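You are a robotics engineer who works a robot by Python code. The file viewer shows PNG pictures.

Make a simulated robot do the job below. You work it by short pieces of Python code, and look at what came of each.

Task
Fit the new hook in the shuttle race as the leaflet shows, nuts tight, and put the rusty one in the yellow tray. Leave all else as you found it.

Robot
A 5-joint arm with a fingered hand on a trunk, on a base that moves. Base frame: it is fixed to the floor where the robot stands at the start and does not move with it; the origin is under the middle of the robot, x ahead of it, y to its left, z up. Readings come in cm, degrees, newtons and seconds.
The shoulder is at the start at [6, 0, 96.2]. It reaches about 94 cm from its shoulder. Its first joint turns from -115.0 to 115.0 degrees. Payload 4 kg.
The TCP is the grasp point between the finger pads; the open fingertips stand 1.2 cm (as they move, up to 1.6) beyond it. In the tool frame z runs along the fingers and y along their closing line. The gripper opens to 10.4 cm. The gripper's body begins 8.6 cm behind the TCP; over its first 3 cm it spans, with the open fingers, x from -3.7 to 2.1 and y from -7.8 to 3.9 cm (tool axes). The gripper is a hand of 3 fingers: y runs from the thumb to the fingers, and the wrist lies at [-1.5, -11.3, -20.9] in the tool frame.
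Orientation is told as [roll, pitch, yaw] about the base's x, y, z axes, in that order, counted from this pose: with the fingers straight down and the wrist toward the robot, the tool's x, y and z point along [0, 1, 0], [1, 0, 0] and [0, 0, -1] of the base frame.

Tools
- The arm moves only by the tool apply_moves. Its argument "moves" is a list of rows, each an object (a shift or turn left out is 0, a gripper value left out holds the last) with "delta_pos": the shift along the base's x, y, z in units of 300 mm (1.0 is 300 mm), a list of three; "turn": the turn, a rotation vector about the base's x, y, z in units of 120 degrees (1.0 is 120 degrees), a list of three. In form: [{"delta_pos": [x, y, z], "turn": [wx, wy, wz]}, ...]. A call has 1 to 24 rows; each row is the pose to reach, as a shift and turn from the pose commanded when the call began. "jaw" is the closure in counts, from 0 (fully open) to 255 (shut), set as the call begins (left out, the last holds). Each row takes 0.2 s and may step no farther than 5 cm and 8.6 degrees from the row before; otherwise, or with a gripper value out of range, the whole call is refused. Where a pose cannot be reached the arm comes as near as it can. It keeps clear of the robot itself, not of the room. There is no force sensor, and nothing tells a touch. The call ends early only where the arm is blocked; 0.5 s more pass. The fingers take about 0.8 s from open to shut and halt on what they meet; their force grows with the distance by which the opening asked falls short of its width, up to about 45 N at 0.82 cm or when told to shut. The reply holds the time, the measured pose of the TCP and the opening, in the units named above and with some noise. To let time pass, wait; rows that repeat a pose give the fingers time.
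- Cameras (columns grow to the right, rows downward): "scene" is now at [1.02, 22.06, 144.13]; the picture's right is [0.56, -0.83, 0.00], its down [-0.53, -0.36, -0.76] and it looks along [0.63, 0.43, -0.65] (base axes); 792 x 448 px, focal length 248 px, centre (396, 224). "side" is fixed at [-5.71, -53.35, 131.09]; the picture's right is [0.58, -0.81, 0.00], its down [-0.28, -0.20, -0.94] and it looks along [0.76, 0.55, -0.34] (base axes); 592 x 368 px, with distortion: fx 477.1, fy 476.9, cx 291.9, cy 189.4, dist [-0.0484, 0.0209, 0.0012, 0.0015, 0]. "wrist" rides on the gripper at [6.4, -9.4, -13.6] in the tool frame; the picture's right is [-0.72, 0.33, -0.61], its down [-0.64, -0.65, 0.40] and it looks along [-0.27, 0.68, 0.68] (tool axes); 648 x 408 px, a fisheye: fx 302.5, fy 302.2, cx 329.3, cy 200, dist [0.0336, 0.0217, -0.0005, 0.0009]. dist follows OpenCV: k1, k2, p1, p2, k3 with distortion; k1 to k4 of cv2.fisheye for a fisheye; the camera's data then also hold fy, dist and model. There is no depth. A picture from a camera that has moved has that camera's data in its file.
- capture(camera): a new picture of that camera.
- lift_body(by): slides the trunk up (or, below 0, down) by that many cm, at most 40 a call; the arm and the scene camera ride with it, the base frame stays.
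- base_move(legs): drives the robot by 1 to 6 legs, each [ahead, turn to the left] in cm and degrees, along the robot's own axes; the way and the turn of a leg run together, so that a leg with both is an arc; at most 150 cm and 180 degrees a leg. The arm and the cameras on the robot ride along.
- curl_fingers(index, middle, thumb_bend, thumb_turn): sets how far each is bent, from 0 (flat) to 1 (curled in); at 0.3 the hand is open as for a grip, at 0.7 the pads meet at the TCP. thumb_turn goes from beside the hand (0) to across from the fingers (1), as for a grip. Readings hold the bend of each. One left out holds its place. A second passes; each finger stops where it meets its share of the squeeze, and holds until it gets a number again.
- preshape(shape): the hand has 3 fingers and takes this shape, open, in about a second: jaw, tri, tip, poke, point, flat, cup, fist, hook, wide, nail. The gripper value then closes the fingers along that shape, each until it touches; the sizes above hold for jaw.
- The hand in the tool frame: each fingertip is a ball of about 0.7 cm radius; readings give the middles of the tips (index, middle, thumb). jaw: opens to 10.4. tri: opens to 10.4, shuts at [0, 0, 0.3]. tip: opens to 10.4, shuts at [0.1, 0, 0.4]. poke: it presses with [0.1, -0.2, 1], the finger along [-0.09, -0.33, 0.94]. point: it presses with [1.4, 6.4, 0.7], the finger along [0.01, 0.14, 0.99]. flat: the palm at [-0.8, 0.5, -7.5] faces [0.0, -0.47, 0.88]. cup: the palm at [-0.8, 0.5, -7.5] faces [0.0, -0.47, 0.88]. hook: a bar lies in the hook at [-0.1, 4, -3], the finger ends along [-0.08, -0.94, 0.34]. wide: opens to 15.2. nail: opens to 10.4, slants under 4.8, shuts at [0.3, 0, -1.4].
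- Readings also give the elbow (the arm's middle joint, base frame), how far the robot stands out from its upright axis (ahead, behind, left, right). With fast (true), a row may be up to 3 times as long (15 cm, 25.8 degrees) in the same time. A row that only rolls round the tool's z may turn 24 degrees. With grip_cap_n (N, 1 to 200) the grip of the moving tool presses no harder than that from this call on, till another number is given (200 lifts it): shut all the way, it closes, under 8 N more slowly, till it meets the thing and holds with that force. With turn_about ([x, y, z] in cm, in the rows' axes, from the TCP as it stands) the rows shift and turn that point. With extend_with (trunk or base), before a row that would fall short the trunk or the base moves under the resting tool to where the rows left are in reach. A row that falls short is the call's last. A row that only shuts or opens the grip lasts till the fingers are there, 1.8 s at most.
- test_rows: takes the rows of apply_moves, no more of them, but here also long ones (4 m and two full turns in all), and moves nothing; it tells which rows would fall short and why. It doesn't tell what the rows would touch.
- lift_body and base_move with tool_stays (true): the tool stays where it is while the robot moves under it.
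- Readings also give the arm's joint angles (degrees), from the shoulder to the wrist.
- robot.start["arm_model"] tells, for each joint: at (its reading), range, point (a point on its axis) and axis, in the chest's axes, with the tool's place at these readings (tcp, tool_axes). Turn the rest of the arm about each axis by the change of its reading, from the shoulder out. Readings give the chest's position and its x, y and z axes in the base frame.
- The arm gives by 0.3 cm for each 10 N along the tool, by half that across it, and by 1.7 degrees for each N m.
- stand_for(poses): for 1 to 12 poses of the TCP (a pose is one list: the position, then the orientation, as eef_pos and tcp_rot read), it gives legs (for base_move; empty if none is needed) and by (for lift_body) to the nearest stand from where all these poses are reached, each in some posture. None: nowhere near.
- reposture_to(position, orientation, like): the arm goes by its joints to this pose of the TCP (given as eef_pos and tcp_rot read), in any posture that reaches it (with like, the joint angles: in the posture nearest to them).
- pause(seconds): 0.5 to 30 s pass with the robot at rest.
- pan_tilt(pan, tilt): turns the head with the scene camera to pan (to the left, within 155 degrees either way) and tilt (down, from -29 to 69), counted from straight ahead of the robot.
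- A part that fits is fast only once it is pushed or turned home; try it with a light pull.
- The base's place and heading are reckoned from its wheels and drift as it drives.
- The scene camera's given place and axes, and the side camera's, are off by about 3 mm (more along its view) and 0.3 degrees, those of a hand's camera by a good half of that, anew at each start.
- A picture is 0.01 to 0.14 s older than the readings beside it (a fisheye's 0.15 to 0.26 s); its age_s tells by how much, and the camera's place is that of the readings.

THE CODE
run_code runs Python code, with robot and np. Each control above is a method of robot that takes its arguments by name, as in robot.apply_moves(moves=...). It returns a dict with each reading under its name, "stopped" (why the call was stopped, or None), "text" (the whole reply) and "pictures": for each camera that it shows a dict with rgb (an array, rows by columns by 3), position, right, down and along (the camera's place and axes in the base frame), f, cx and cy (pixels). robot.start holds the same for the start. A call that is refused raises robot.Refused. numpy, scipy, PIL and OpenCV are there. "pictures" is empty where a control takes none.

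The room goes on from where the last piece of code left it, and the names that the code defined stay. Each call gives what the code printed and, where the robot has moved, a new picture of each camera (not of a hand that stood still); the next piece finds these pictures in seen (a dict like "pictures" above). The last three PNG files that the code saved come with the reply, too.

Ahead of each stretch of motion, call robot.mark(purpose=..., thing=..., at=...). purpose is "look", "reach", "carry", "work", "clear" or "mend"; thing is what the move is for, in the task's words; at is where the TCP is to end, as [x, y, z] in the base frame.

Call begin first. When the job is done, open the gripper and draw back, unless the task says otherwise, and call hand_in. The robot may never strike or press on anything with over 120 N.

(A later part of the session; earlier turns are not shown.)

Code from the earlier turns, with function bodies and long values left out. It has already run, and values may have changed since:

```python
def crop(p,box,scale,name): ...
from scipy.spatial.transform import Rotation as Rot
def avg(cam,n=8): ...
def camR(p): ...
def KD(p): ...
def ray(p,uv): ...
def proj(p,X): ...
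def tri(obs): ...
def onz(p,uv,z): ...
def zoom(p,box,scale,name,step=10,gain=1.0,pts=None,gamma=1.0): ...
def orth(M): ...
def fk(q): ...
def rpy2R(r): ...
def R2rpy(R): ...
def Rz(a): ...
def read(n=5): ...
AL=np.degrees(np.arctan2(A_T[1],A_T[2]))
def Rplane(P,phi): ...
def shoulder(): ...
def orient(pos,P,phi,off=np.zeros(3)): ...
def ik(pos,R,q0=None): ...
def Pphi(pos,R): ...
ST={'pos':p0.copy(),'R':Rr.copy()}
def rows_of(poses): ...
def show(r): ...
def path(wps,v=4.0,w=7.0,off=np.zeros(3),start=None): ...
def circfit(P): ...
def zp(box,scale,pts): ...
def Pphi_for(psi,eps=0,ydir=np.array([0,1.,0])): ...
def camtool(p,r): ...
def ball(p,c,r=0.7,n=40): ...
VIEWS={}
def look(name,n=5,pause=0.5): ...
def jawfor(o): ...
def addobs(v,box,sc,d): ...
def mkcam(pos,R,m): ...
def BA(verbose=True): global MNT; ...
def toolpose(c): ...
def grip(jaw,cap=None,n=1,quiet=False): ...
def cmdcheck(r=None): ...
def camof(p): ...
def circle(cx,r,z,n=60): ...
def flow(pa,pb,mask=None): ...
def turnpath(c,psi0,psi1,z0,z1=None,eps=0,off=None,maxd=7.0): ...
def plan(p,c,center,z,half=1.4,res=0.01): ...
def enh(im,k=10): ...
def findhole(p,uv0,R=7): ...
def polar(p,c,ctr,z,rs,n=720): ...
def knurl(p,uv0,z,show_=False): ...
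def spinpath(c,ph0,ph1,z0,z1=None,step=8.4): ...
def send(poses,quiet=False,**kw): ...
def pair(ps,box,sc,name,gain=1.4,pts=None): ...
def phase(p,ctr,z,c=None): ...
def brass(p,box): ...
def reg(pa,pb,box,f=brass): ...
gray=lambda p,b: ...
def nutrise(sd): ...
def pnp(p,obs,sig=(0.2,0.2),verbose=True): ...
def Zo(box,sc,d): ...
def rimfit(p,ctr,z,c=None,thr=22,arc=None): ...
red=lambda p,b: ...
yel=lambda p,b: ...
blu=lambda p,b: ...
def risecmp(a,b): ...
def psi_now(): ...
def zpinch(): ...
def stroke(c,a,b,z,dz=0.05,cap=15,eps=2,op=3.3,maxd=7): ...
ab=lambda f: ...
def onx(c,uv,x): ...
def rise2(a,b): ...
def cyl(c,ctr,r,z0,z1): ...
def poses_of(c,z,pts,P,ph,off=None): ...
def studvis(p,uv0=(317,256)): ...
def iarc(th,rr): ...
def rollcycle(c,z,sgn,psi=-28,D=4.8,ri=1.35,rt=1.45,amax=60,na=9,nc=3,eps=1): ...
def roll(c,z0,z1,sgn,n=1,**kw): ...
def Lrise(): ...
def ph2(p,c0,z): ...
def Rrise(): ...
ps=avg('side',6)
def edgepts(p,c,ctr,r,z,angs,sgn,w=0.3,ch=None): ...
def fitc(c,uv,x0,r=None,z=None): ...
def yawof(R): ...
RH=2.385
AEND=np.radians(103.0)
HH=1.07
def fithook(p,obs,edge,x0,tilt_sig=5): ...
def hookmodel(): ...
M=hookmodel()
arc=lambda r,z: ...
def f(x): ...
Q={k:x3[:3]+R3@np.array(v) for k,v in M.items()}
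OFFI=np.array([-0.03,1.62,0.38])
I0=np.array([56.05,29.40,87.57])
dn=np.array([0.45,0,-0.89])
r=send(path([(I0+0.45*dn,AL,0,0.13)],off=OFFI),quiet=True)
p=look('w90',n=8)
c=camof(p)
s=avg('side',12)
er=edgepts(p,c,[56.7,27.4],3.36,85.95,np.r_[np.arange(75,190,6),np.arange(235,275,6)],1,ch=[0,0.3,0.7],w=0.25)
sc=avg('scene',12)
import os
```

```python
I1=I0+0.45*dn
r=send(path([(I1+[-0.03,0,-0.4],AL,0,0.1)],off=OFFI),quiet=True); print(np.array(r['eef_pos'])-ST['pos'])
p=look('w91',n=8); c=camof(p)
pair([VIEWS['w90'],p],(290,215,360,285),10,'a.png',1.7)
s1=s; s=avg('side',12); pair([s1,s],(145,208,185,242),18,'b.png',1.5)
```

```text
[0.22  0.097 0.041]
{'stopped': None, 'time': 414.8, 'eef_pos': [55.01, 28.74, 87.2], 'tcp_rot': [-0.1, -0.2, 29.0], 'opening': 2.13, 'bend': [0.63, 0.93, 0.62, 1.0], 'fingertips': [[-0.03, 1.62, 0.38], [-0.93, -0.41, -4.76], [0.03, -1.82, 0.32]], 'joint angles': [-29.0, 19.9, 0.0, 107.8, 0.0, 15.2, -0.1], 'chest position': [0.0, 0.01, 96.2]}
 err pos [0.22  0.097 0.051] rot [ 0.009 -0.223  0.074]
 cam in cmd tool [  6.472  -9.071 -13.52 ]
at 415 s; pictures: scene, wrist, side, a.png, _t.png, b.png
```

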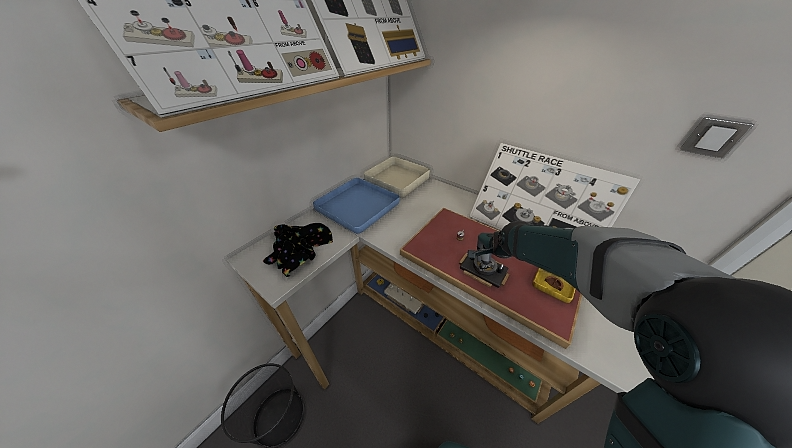

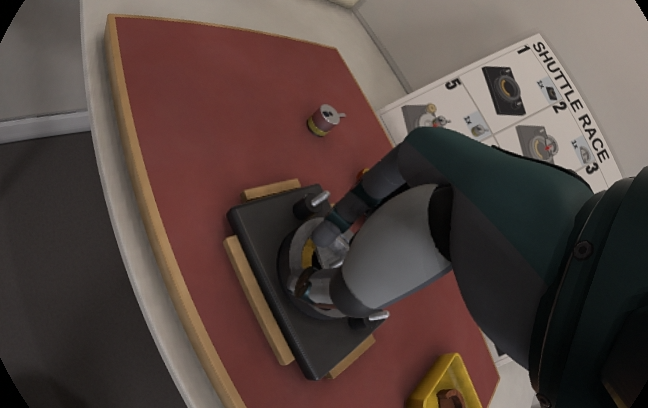

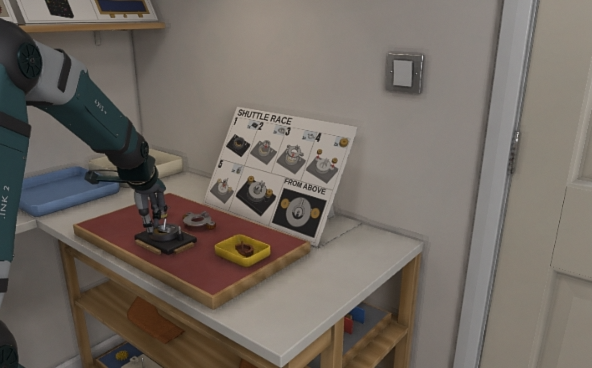

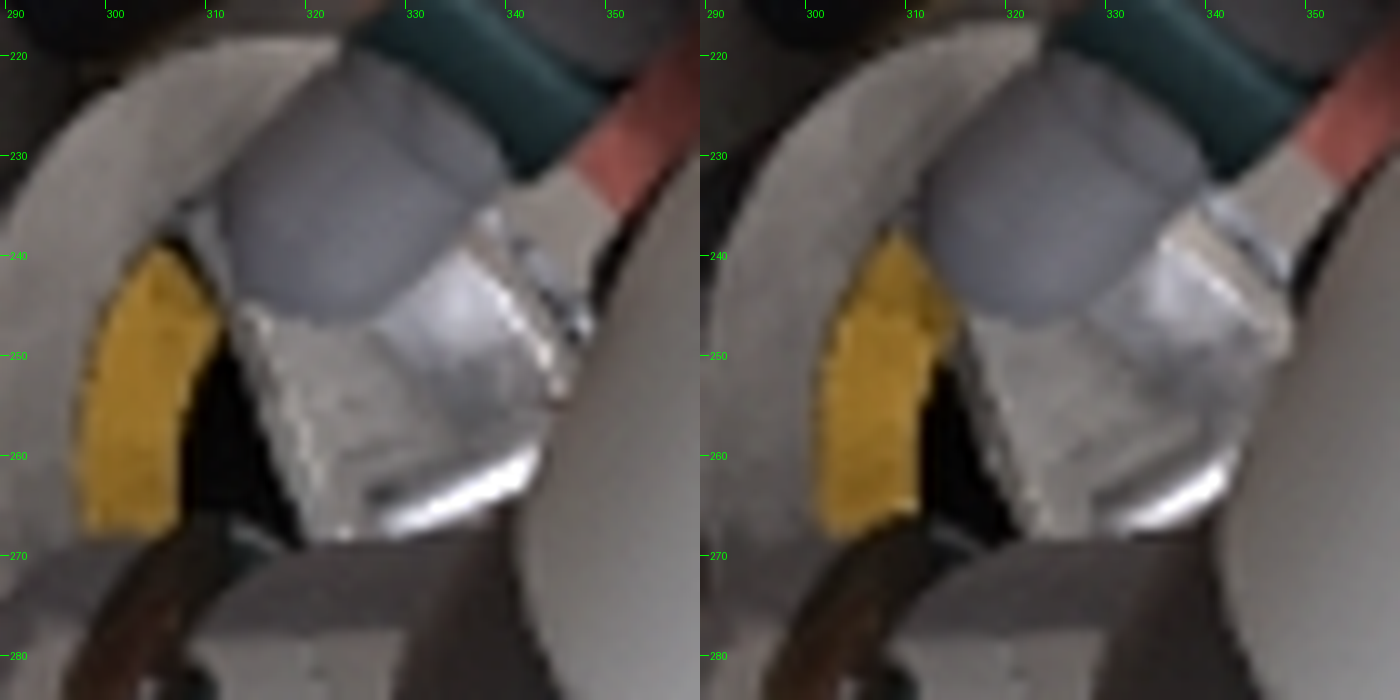

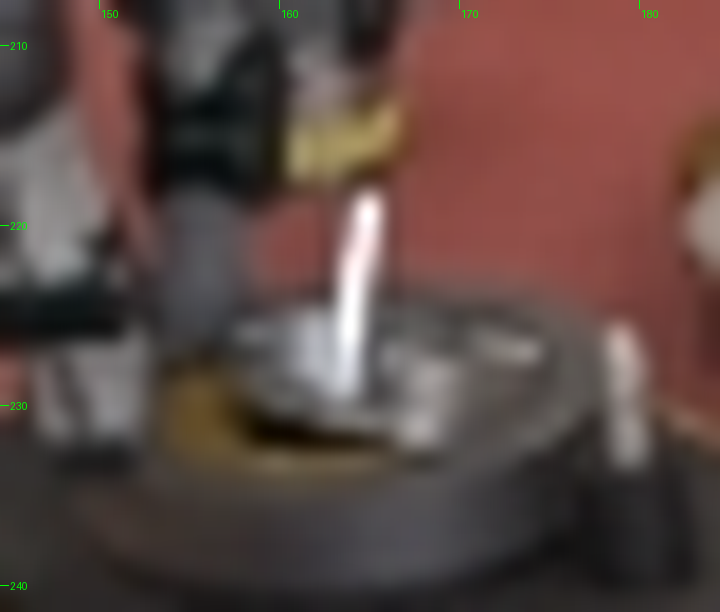

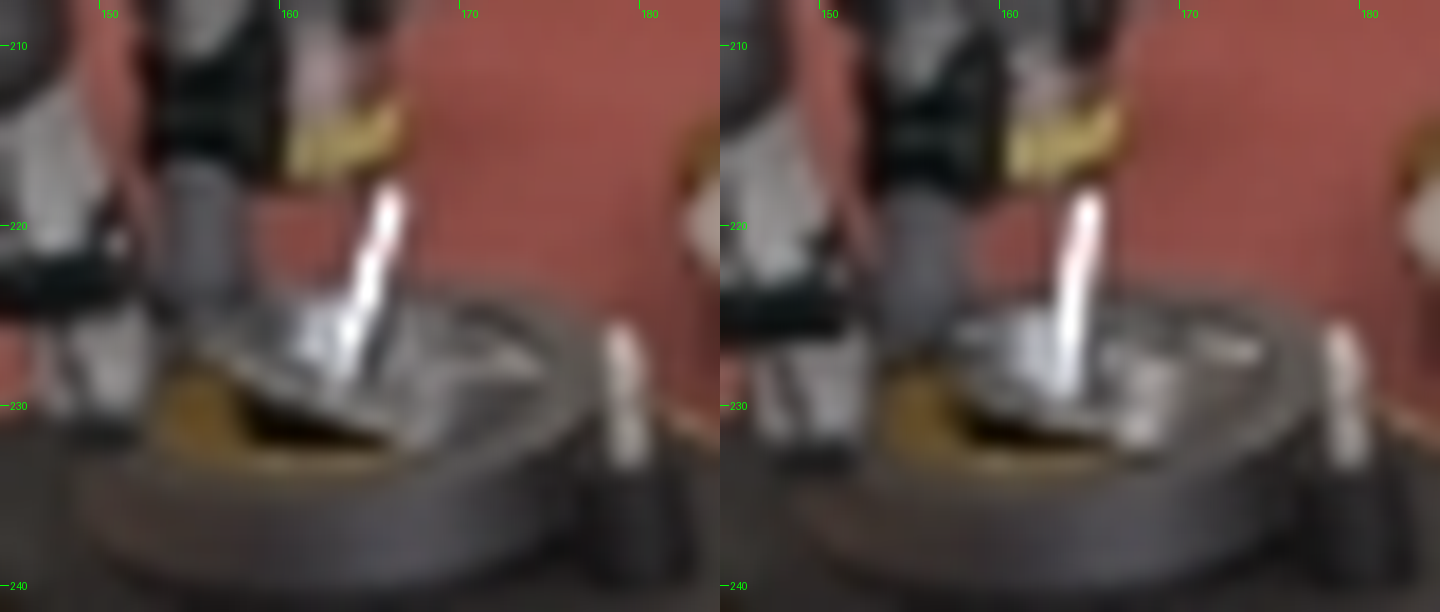

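```python
robot.mark(purpose='mend',thing='new hook',at=[54.8,24.8,87.4])
J0=np.array([55.9,25.5,87.47]); dj=np.array([0.55,0.08,-0.83])
send(path([(np.array([55.8,29.2,87.8]),AL,0,0.6),(np.array([55.3,27.4,88.2]),AL,0,1.0),(J0-0.8*dj,AL,0,1.0),(J0-0.2*dj,AL,0,0.3),(J0+0.4*dj,AL,0,0.13)],off=OFFI),quiet=True)
p=look('w92',n=8); c=camof(p)
zoom(p,(240,150,360,290),8,'a.png',gain=1.7,step=5)
s1=s; s=avg('side',12); pair([s1,s],(145,208,185,242),18,'b.png',1.5)
```

```text
{'stopped': None, 'time': 418.4, 'eef_pos': [54.69, 24.94, 87.68], 'tcp_rot': [-0.2, -0.2, 25.5], 'opening': 2.02, 'bend': [0.64, 0.93, 0.62, 1.0], 'fingertips': [[0.06, 1.38, 0.35], [-0.93, -0.41, -4.76], [-0.03, -1.87, 0.22]], 'joint angles': [-25.5, 16.6, 0.0, 111.9, 0.0, 14.4, -0.1], 'chest position': [-0.04, 0.09, 96.26]}
 err pos [0.045 0.079 0.162] rot [-0.094 -0.267 -0.038]
 cam in cmd tool [  6.432  -9.334 -13.662]
at 418 s; pictures: scene, wrist, side, a.png, _t.png, b.png
```

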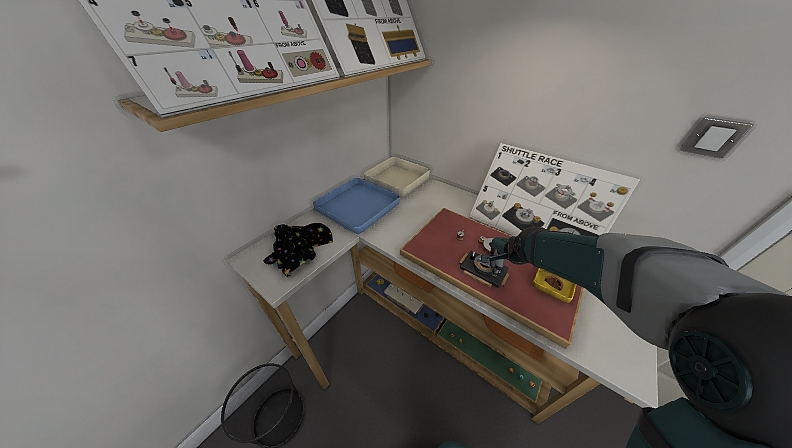

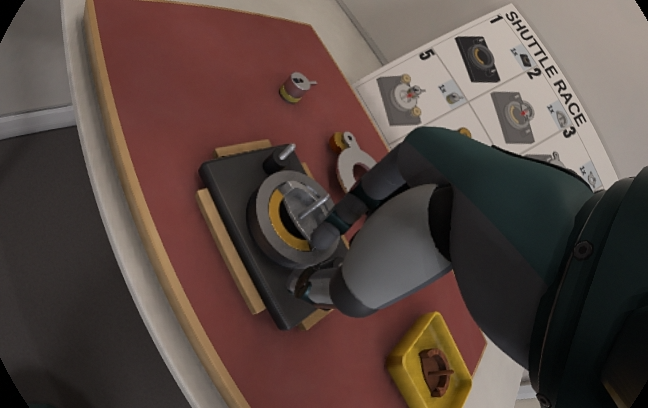

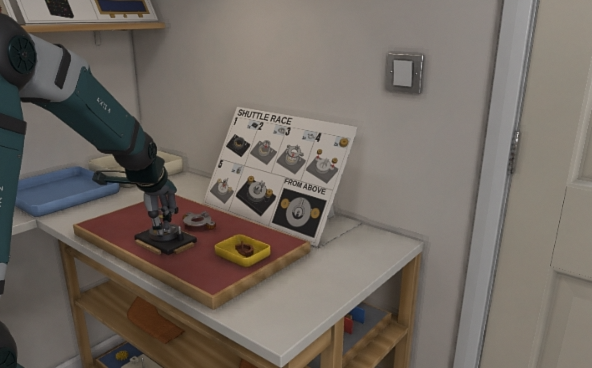

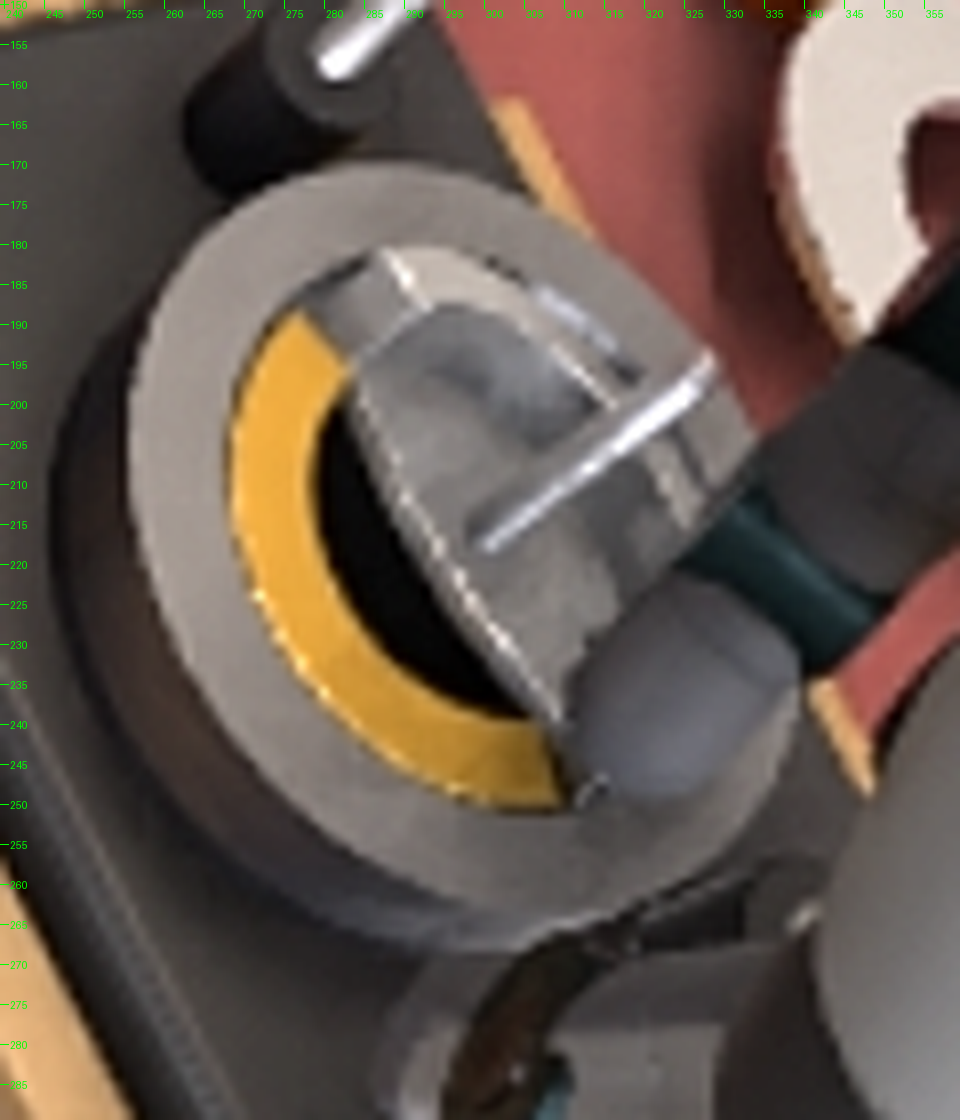

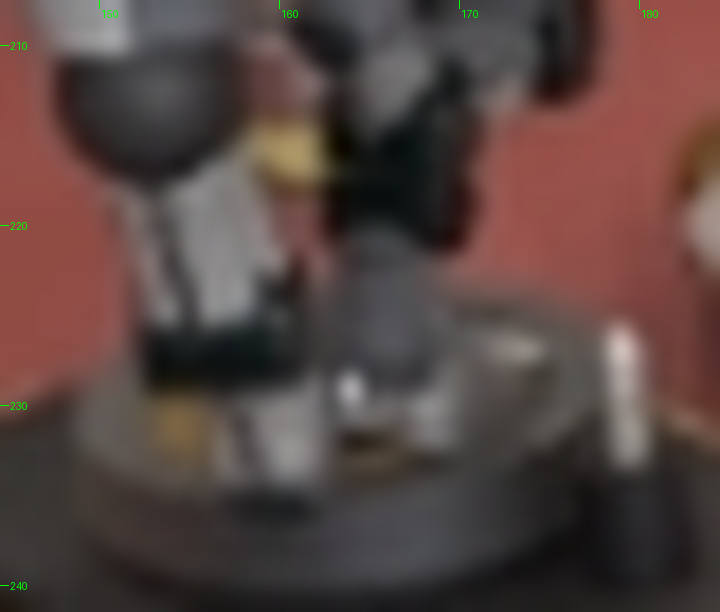

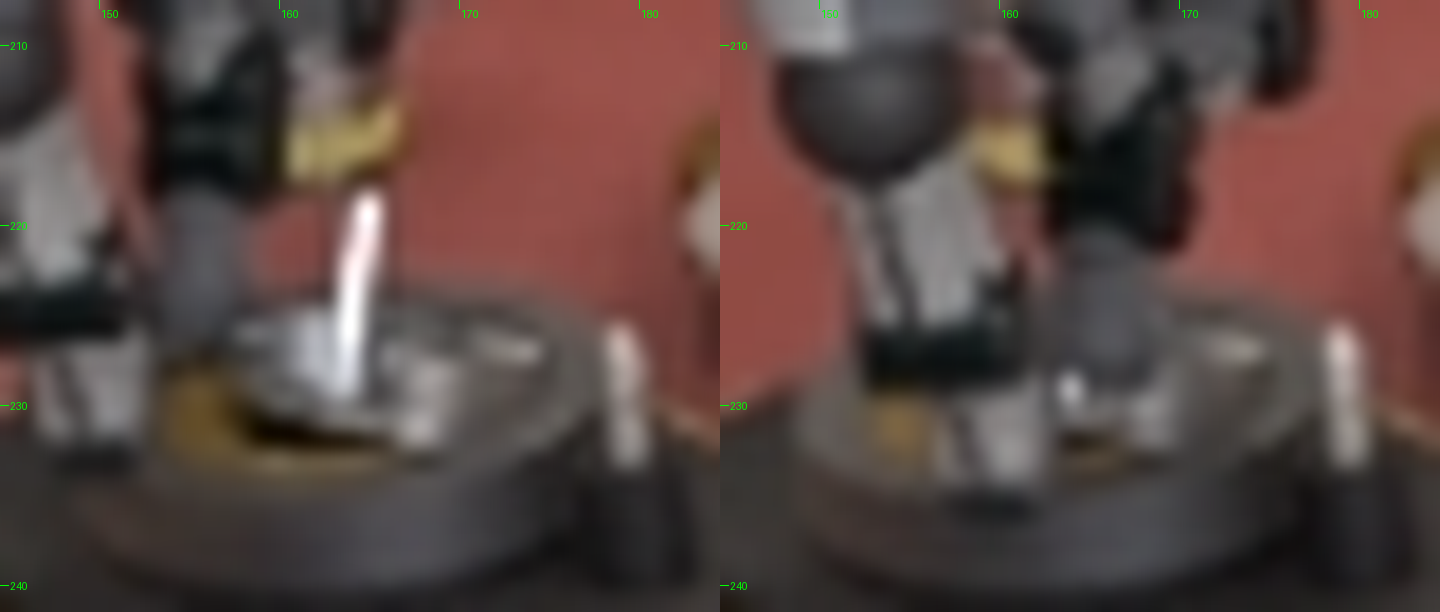

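```python
J1=J0+0.4*dj
r=send(path([(J1+[-0.15,0.08,-0.4],AL,0,0.1)],off=OFFI),quiet=True); print(np.array(r['eef_pos'])-ST['pos'])
p=look('w93',n=8); c=camof(p)
pair([VIEWS['w92'],p],(255,165,345,265),7.5,'a.png',1.7)
s1=s; s=avg('side',12); pair([s1,s],(145,208,185,242),18,'b.png',1.5)
```

```text
[ 0.103 -0.007  0.592]
{'stopped': None, 'time': 420.2, 'eef_pos': [54.59, 24.95, 87.6], 'tcp_rot': [0.0, -0.5, 25.7], 'opening': 2.31, 'bend': [0.63, 0.93, 0.62, 1.0], 'fingertips': [[-0.01, 1.57, 0.33], [-0.93, -0.41, -4.76], [0.01, -1.78, 0.3]], 'joint angles': [-25.6, 16.5, 0.0, 112.4, 0.0, 13.7, -0.1], 'chest position': [-0.22, -0.06, 96.18]}
 err pos [0.093 0.013 0.482] rot [ 0.217 -0.451  0.023]
 cam in cmd tool [  6.389  -9.497 -14.052]
at 420 s; pictures: scene, wrist, side, a.png, _t.png, b.png
```

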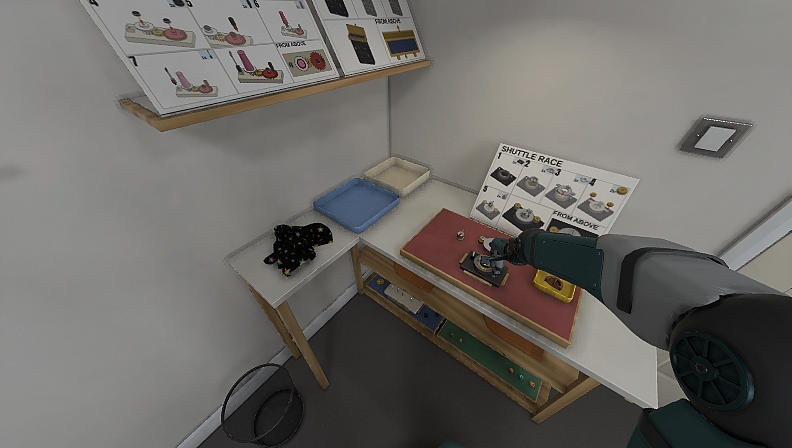

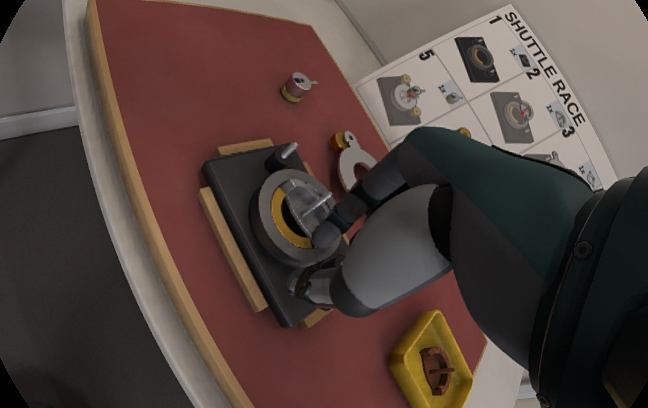

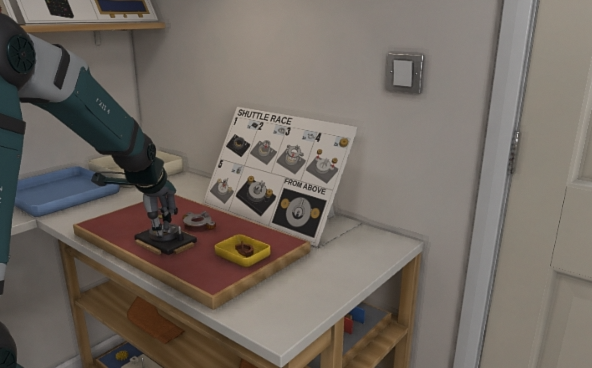

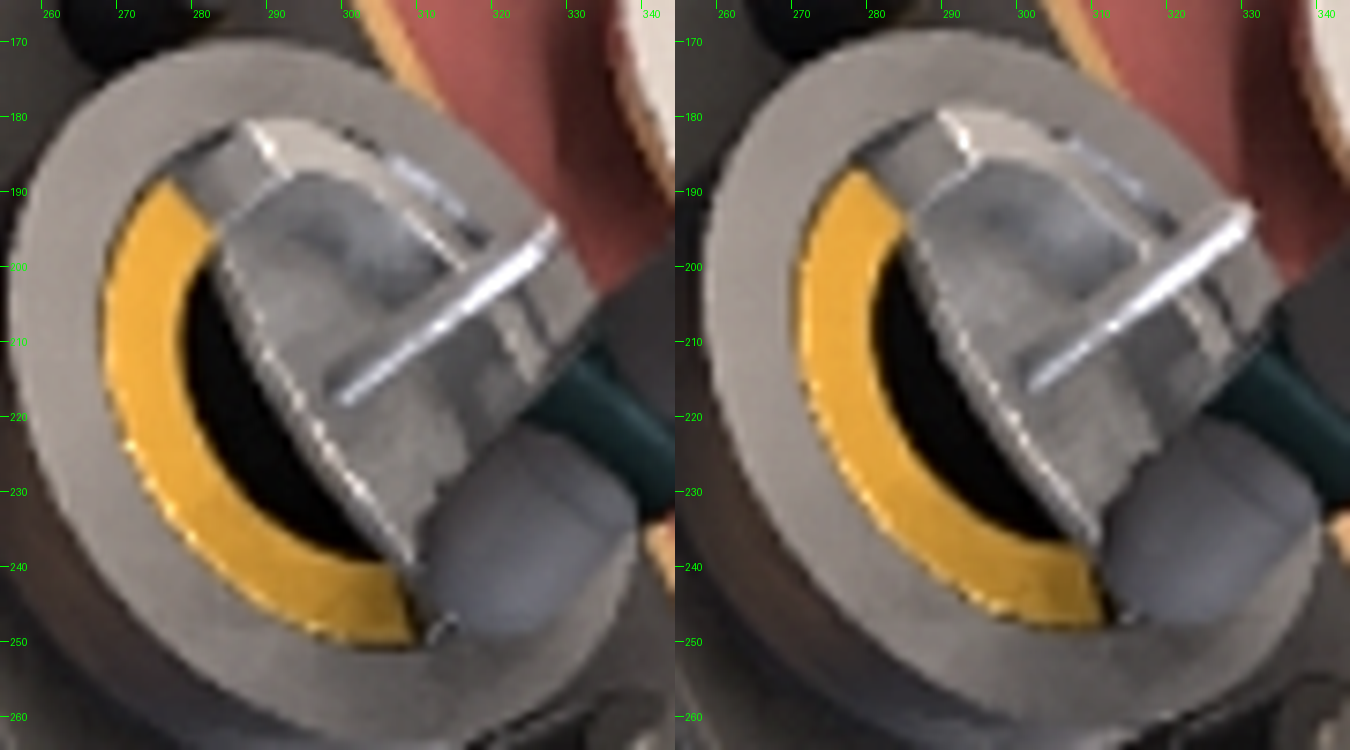

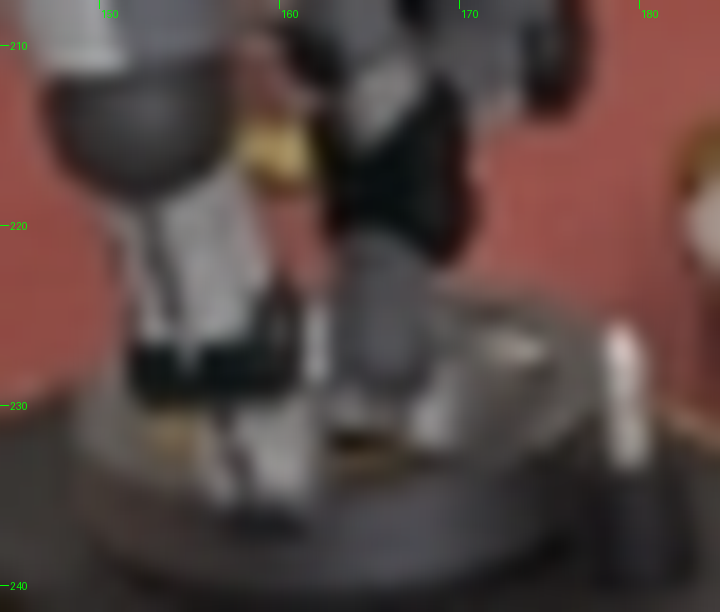

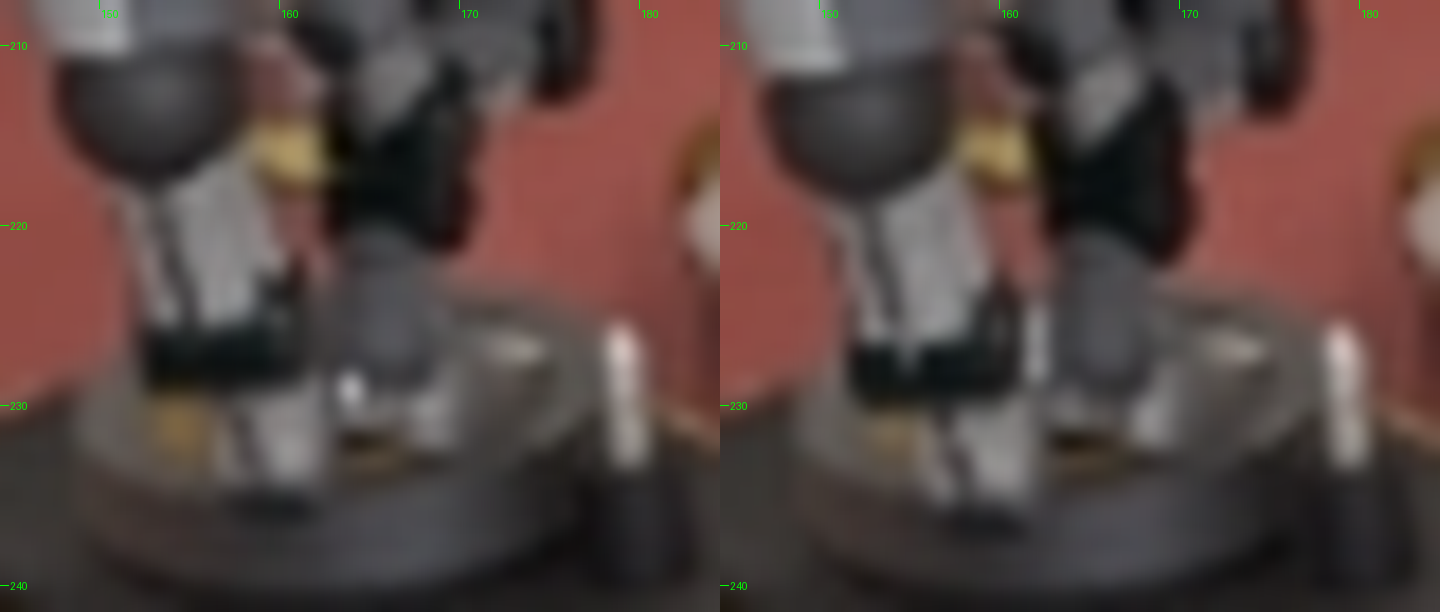

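```python
J2=J1+[-0.15,0.08,-0.4]
r=send(path([(J2+[0.05,0.05,0.22],AL,0,0.15),(J2+[0.17,0.42,0.22],AL,0,0.09)],off=OFFI),quiet=True); print(np.array(r['eef_pos'])-ST['pos'])
p=look('w94',n=8); c=camof(p)
pair([VIEWS['w93'],p],(255,165,345,265),7.5,'a.png',1.7)
s1=s; s=avg('side',12); pair([s1,s],(145,208,185,242),18,'b.png',1.5)
```

```text
[ 0.229  0.291 -0.078]
{'stopped': None, 'time': 422.7, 'eef_pos': [54.73, 25.66, 87.48], 'tcp_rot': [0.2, -0.2, 25.8], 'opening': 2.01, 'bend': [0.61, 0.93, 0.62, 1.0], 'fingertips': [[-0.04, 1.63, 0.39], [-0.93, -0.41, -4.76], [0.01, -1.78, 0.3]], 'joint angles': [-26.1, 17.3, 0.0, 111.3, 0.0, 14.2, 0.4], 'chest position': [0.03, 0.08, 96.18]}
 err pos [0.059 0.311 0.142] rot [ 0.267 -0.093 -0.185]
 cam in cmd tool [  6.474  -9.104 -13.662]
at 423 s; pictures: scene, wrist, side, a.png, _t.png, b.png
```

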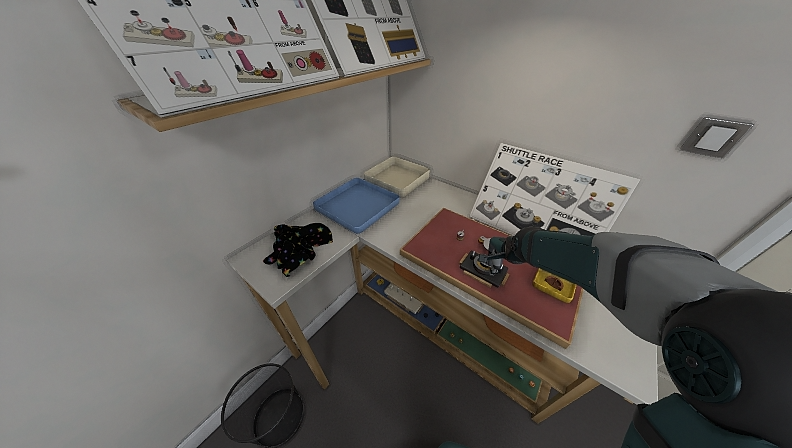

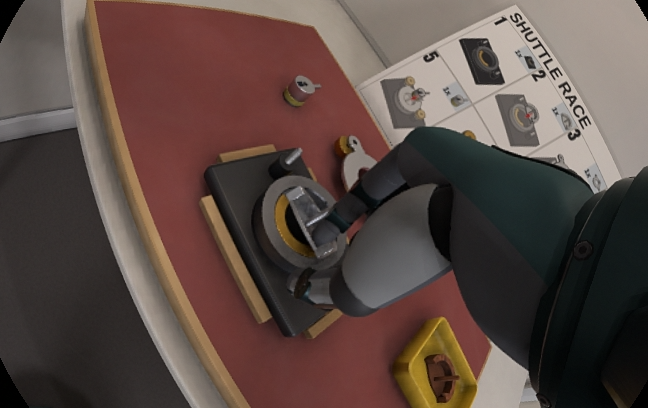

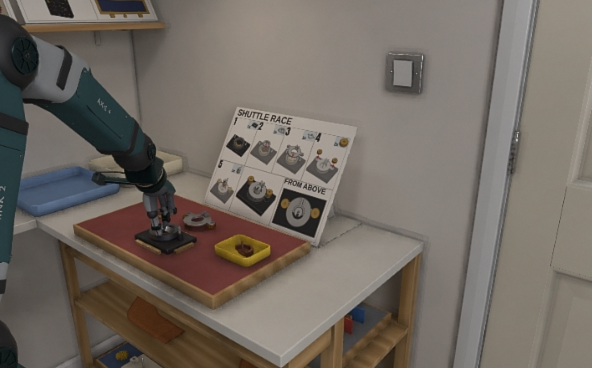

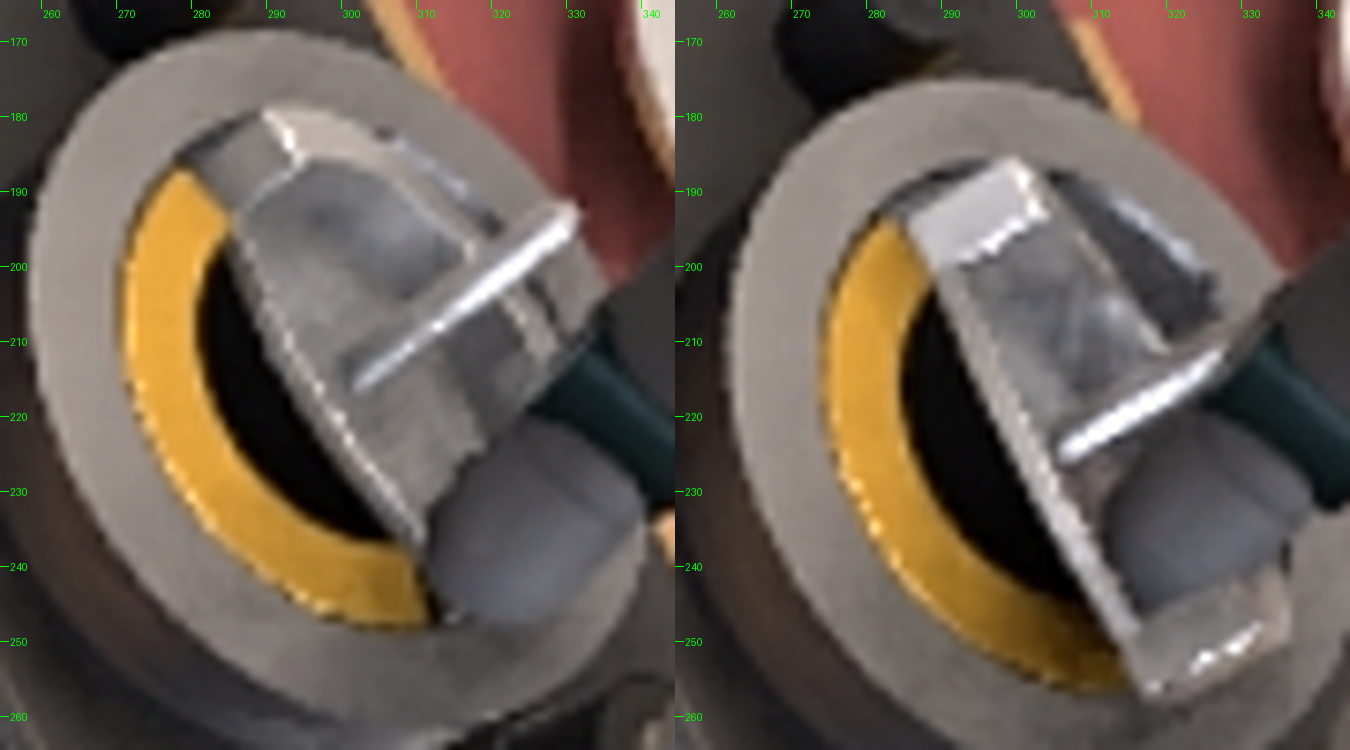

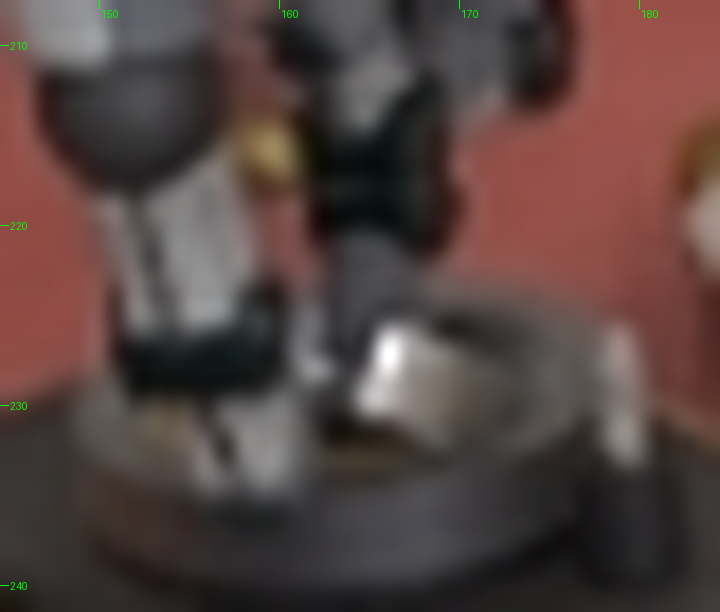

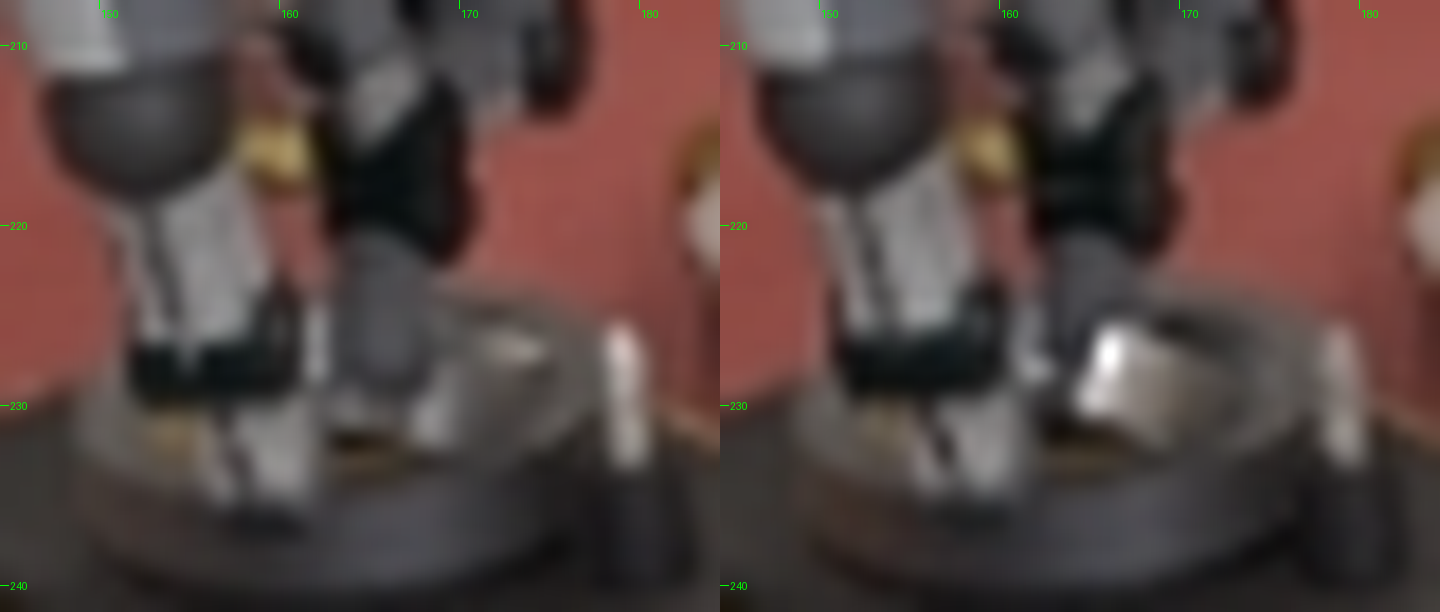

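```python
er=edgepts(p,c,[56.65,27.2],3.36,85.95,np.r_[np.arange(20,260,6)],1,ch=[0,0.3,0.7],w=0.3)
print(fitc(c,er[:,:2],[56.8,27.5,85.95,3.36],z=85.95),fitc(c,er[:,:2],[56.8,27.5,85.95,3.36],r=3.36))
zoom(p,(265,175,350,270),11,'a.png',gain=1.7,step=5)
zoom(s,(145,208,185,242),26,'b.png',gain=1.6,step=5)
sc=avg('scene',12); zoom(sc,(465,240,510,280),22,'c.png',gain=1.6,step=5)
tips=np.array(p['r']['fingertips']); W=(ST['R']@tips.T).T+ST['pos']; print(W)
```

```text
(array([56.642, 27.389, 85.939,  3.335]), np.float64(0.04608460911370622)) (array([56.74 , 27.394, 85.84 ,  3.36 ]), np.float64(0.04642079459170149))
[[56.153 26.027 86.948]
 [54.71  24.334 92.098]
 [53.066 24.578 87.038]]
at 423 s; pictures: a.png, b.png, c.png
```

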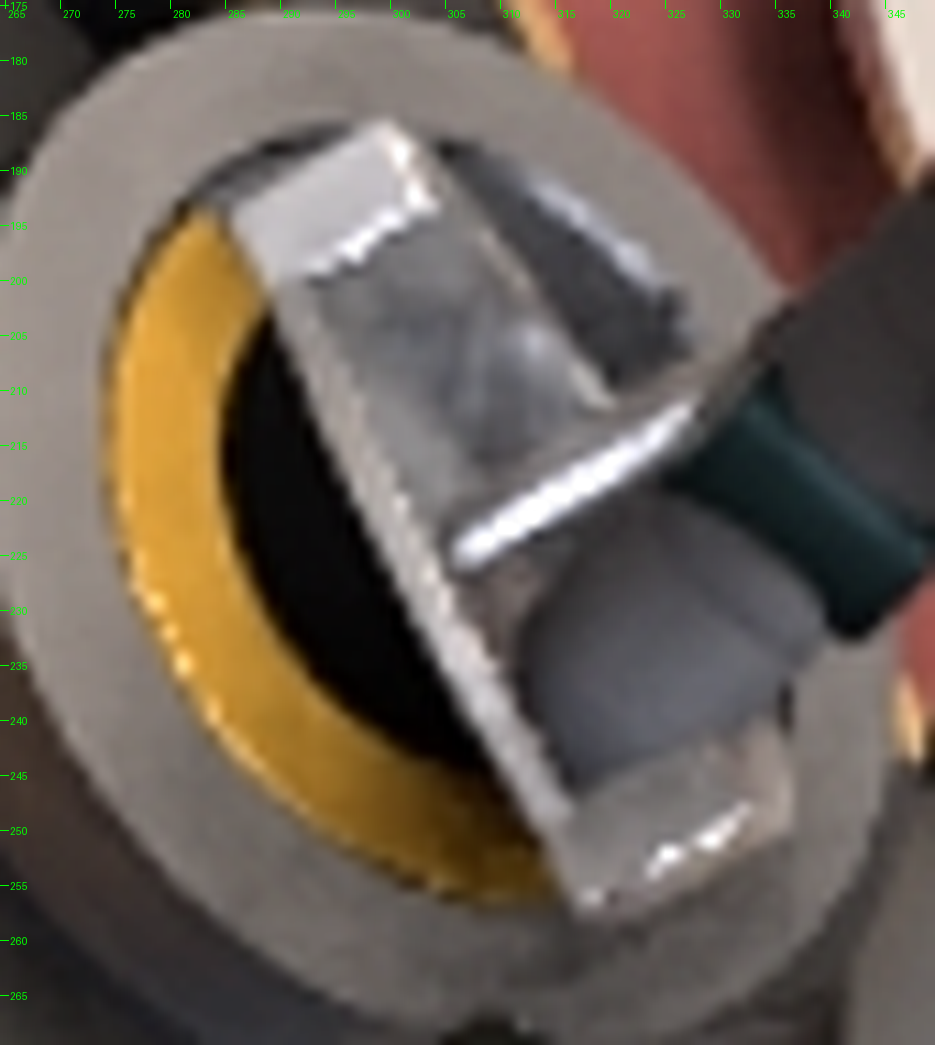

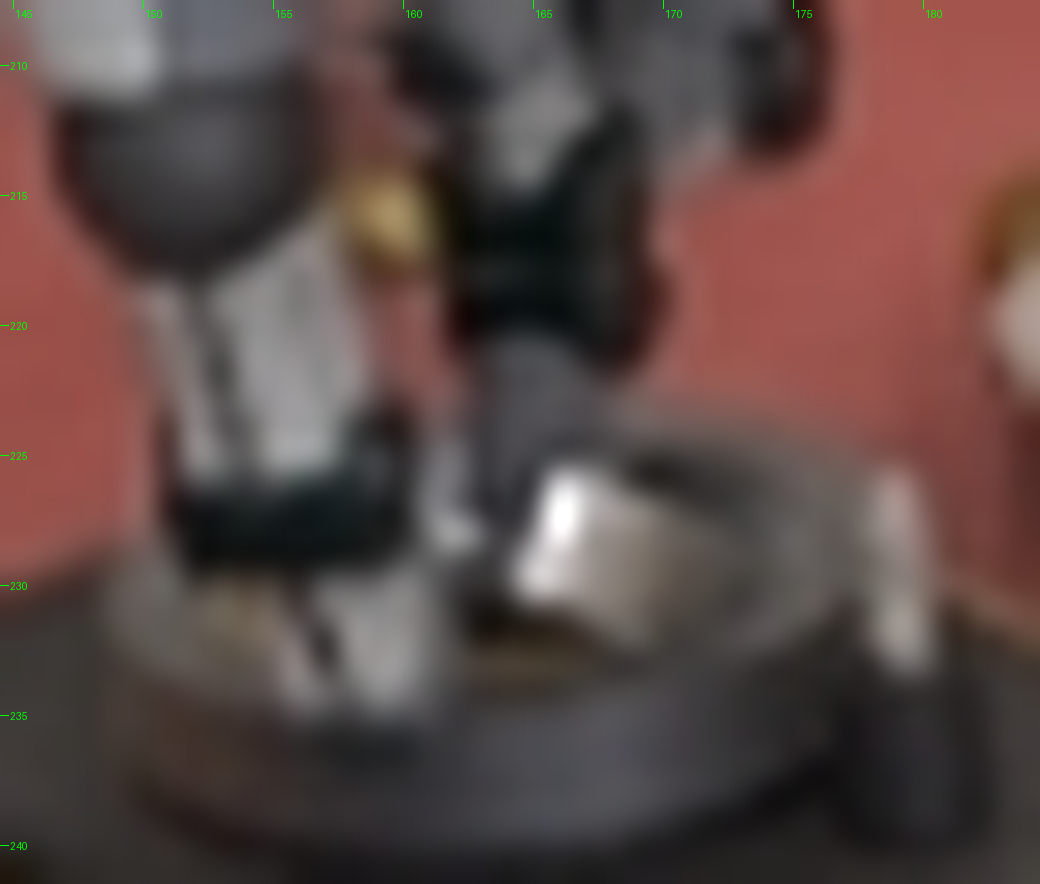

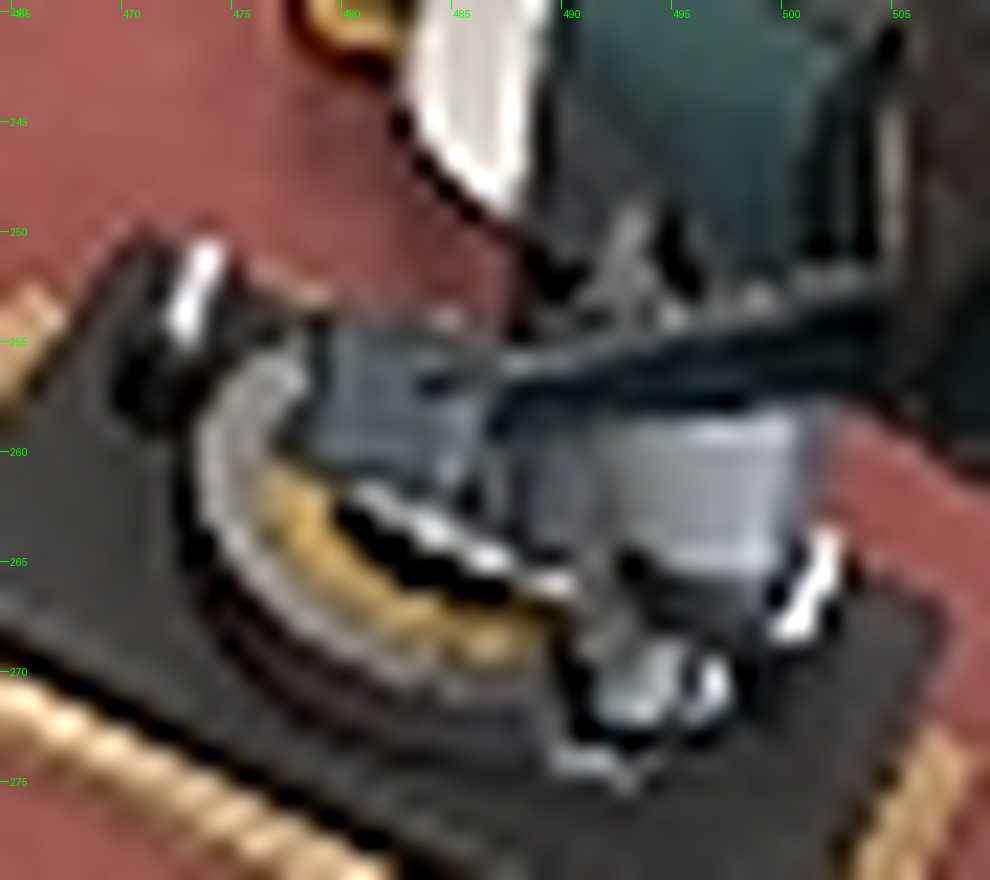

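```python
obs={'LTo':(299.5,185.3),'LTi':(304,193.5),'LBo':(285.3,193.2),'RTo':(333.5,247.5),'RBo':(317.2,257.6),'pbase':(306,223.3)}
x4,sd,rms=fithook(p,obs,[],np.r_[56.7,27.4,86.8,-8,35,-10],60); print(x4,sd,rms)
R4=Rot.from_euler('xyz',x4[3:],degrees=True).as_matrix()
Q={k:x4[:3]+R4@np.array(v) for k,v in M.items()}; print(Q)
B=arc(RH,-HH)@R4.T+x4[:3]; T=arc(RH,0)@R4.T+x4[:3]
print(np.c_[np.degrees(np.linspace(-AEND,AEND,25)),np.hypot(B[:,0]-56.7,B[:,1]-27.39),B[:,2],np.hypot(T[:,0]-56.7,T[:,1]-27.39),T[:,2]][::2])
print('finger in hook frame',R4.T@(W[0]-x4[:3]))
allp=np.r_[np.array(list(M.values())),arc(RH,0),arc(1.78,0)]@R4.T+x4[:3]
zoom(p,(265,175,350,270),11,'a.png',gain=1.7,step=5,pts=proj(c,allp))
zoom(s,(145,208,185,242),26,'b.png',gain=1.6,step=5,pts=proj(s,allp)+[1.1,-1.4])
```

```text
[ 56.515  27.187  87.02  -16.603  42.138 -25.715] [0.343 0.035 0.381 3.982 3.194 5.422] 0.7069687671035265
{'LTo': array([56.722, 29.559, 86.887]), 'LTi': array([56.67 , 28.958, 86.921]), 'LBo': array([55.969, 29.583, 86.127]), 'RTo': array([55.592, 25.16 , 87.872]), 'RBo': array([54.84 , 25.183, 87.112]), 'ptop': array([57.711, 27.151, 88.228]), 'pbase': array([55.953, 27.204, 86.451])}
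[[-103.       2.886   87.112    2.49    87.872]
 [ -85.833    2.854   86.647    2.592   87.408]
 [ -68.667    2.715   86.148    2.589   86.908]
 [ -51.5      2.457   85.659    2.473   86.419]
 [ -34.333    2.087   85.223    2.258   85.984]
 [ -17.167    1.633   84.88     1.982   85.64 ]
 [   0.       1.152   84.659    1.711   85.42 ]
 [  17.167    0.796   84.581    1.533   85.342]
 [  34.333    0.842   84.653    1.522   85.413]
 [  51.5      1.22    84.868    1.664   85.628]
 [  68.667    1.654   85.207    1.871   85.967]
 [  85.833    2.031   85.639    2.057   86.4  ]
 [ 103.       2.311   86.127    2.17    86.887]]
finger in hook frame [ 0.179 -1.171 -0.281]
at 423 s; pictures: a.png, b.png
```

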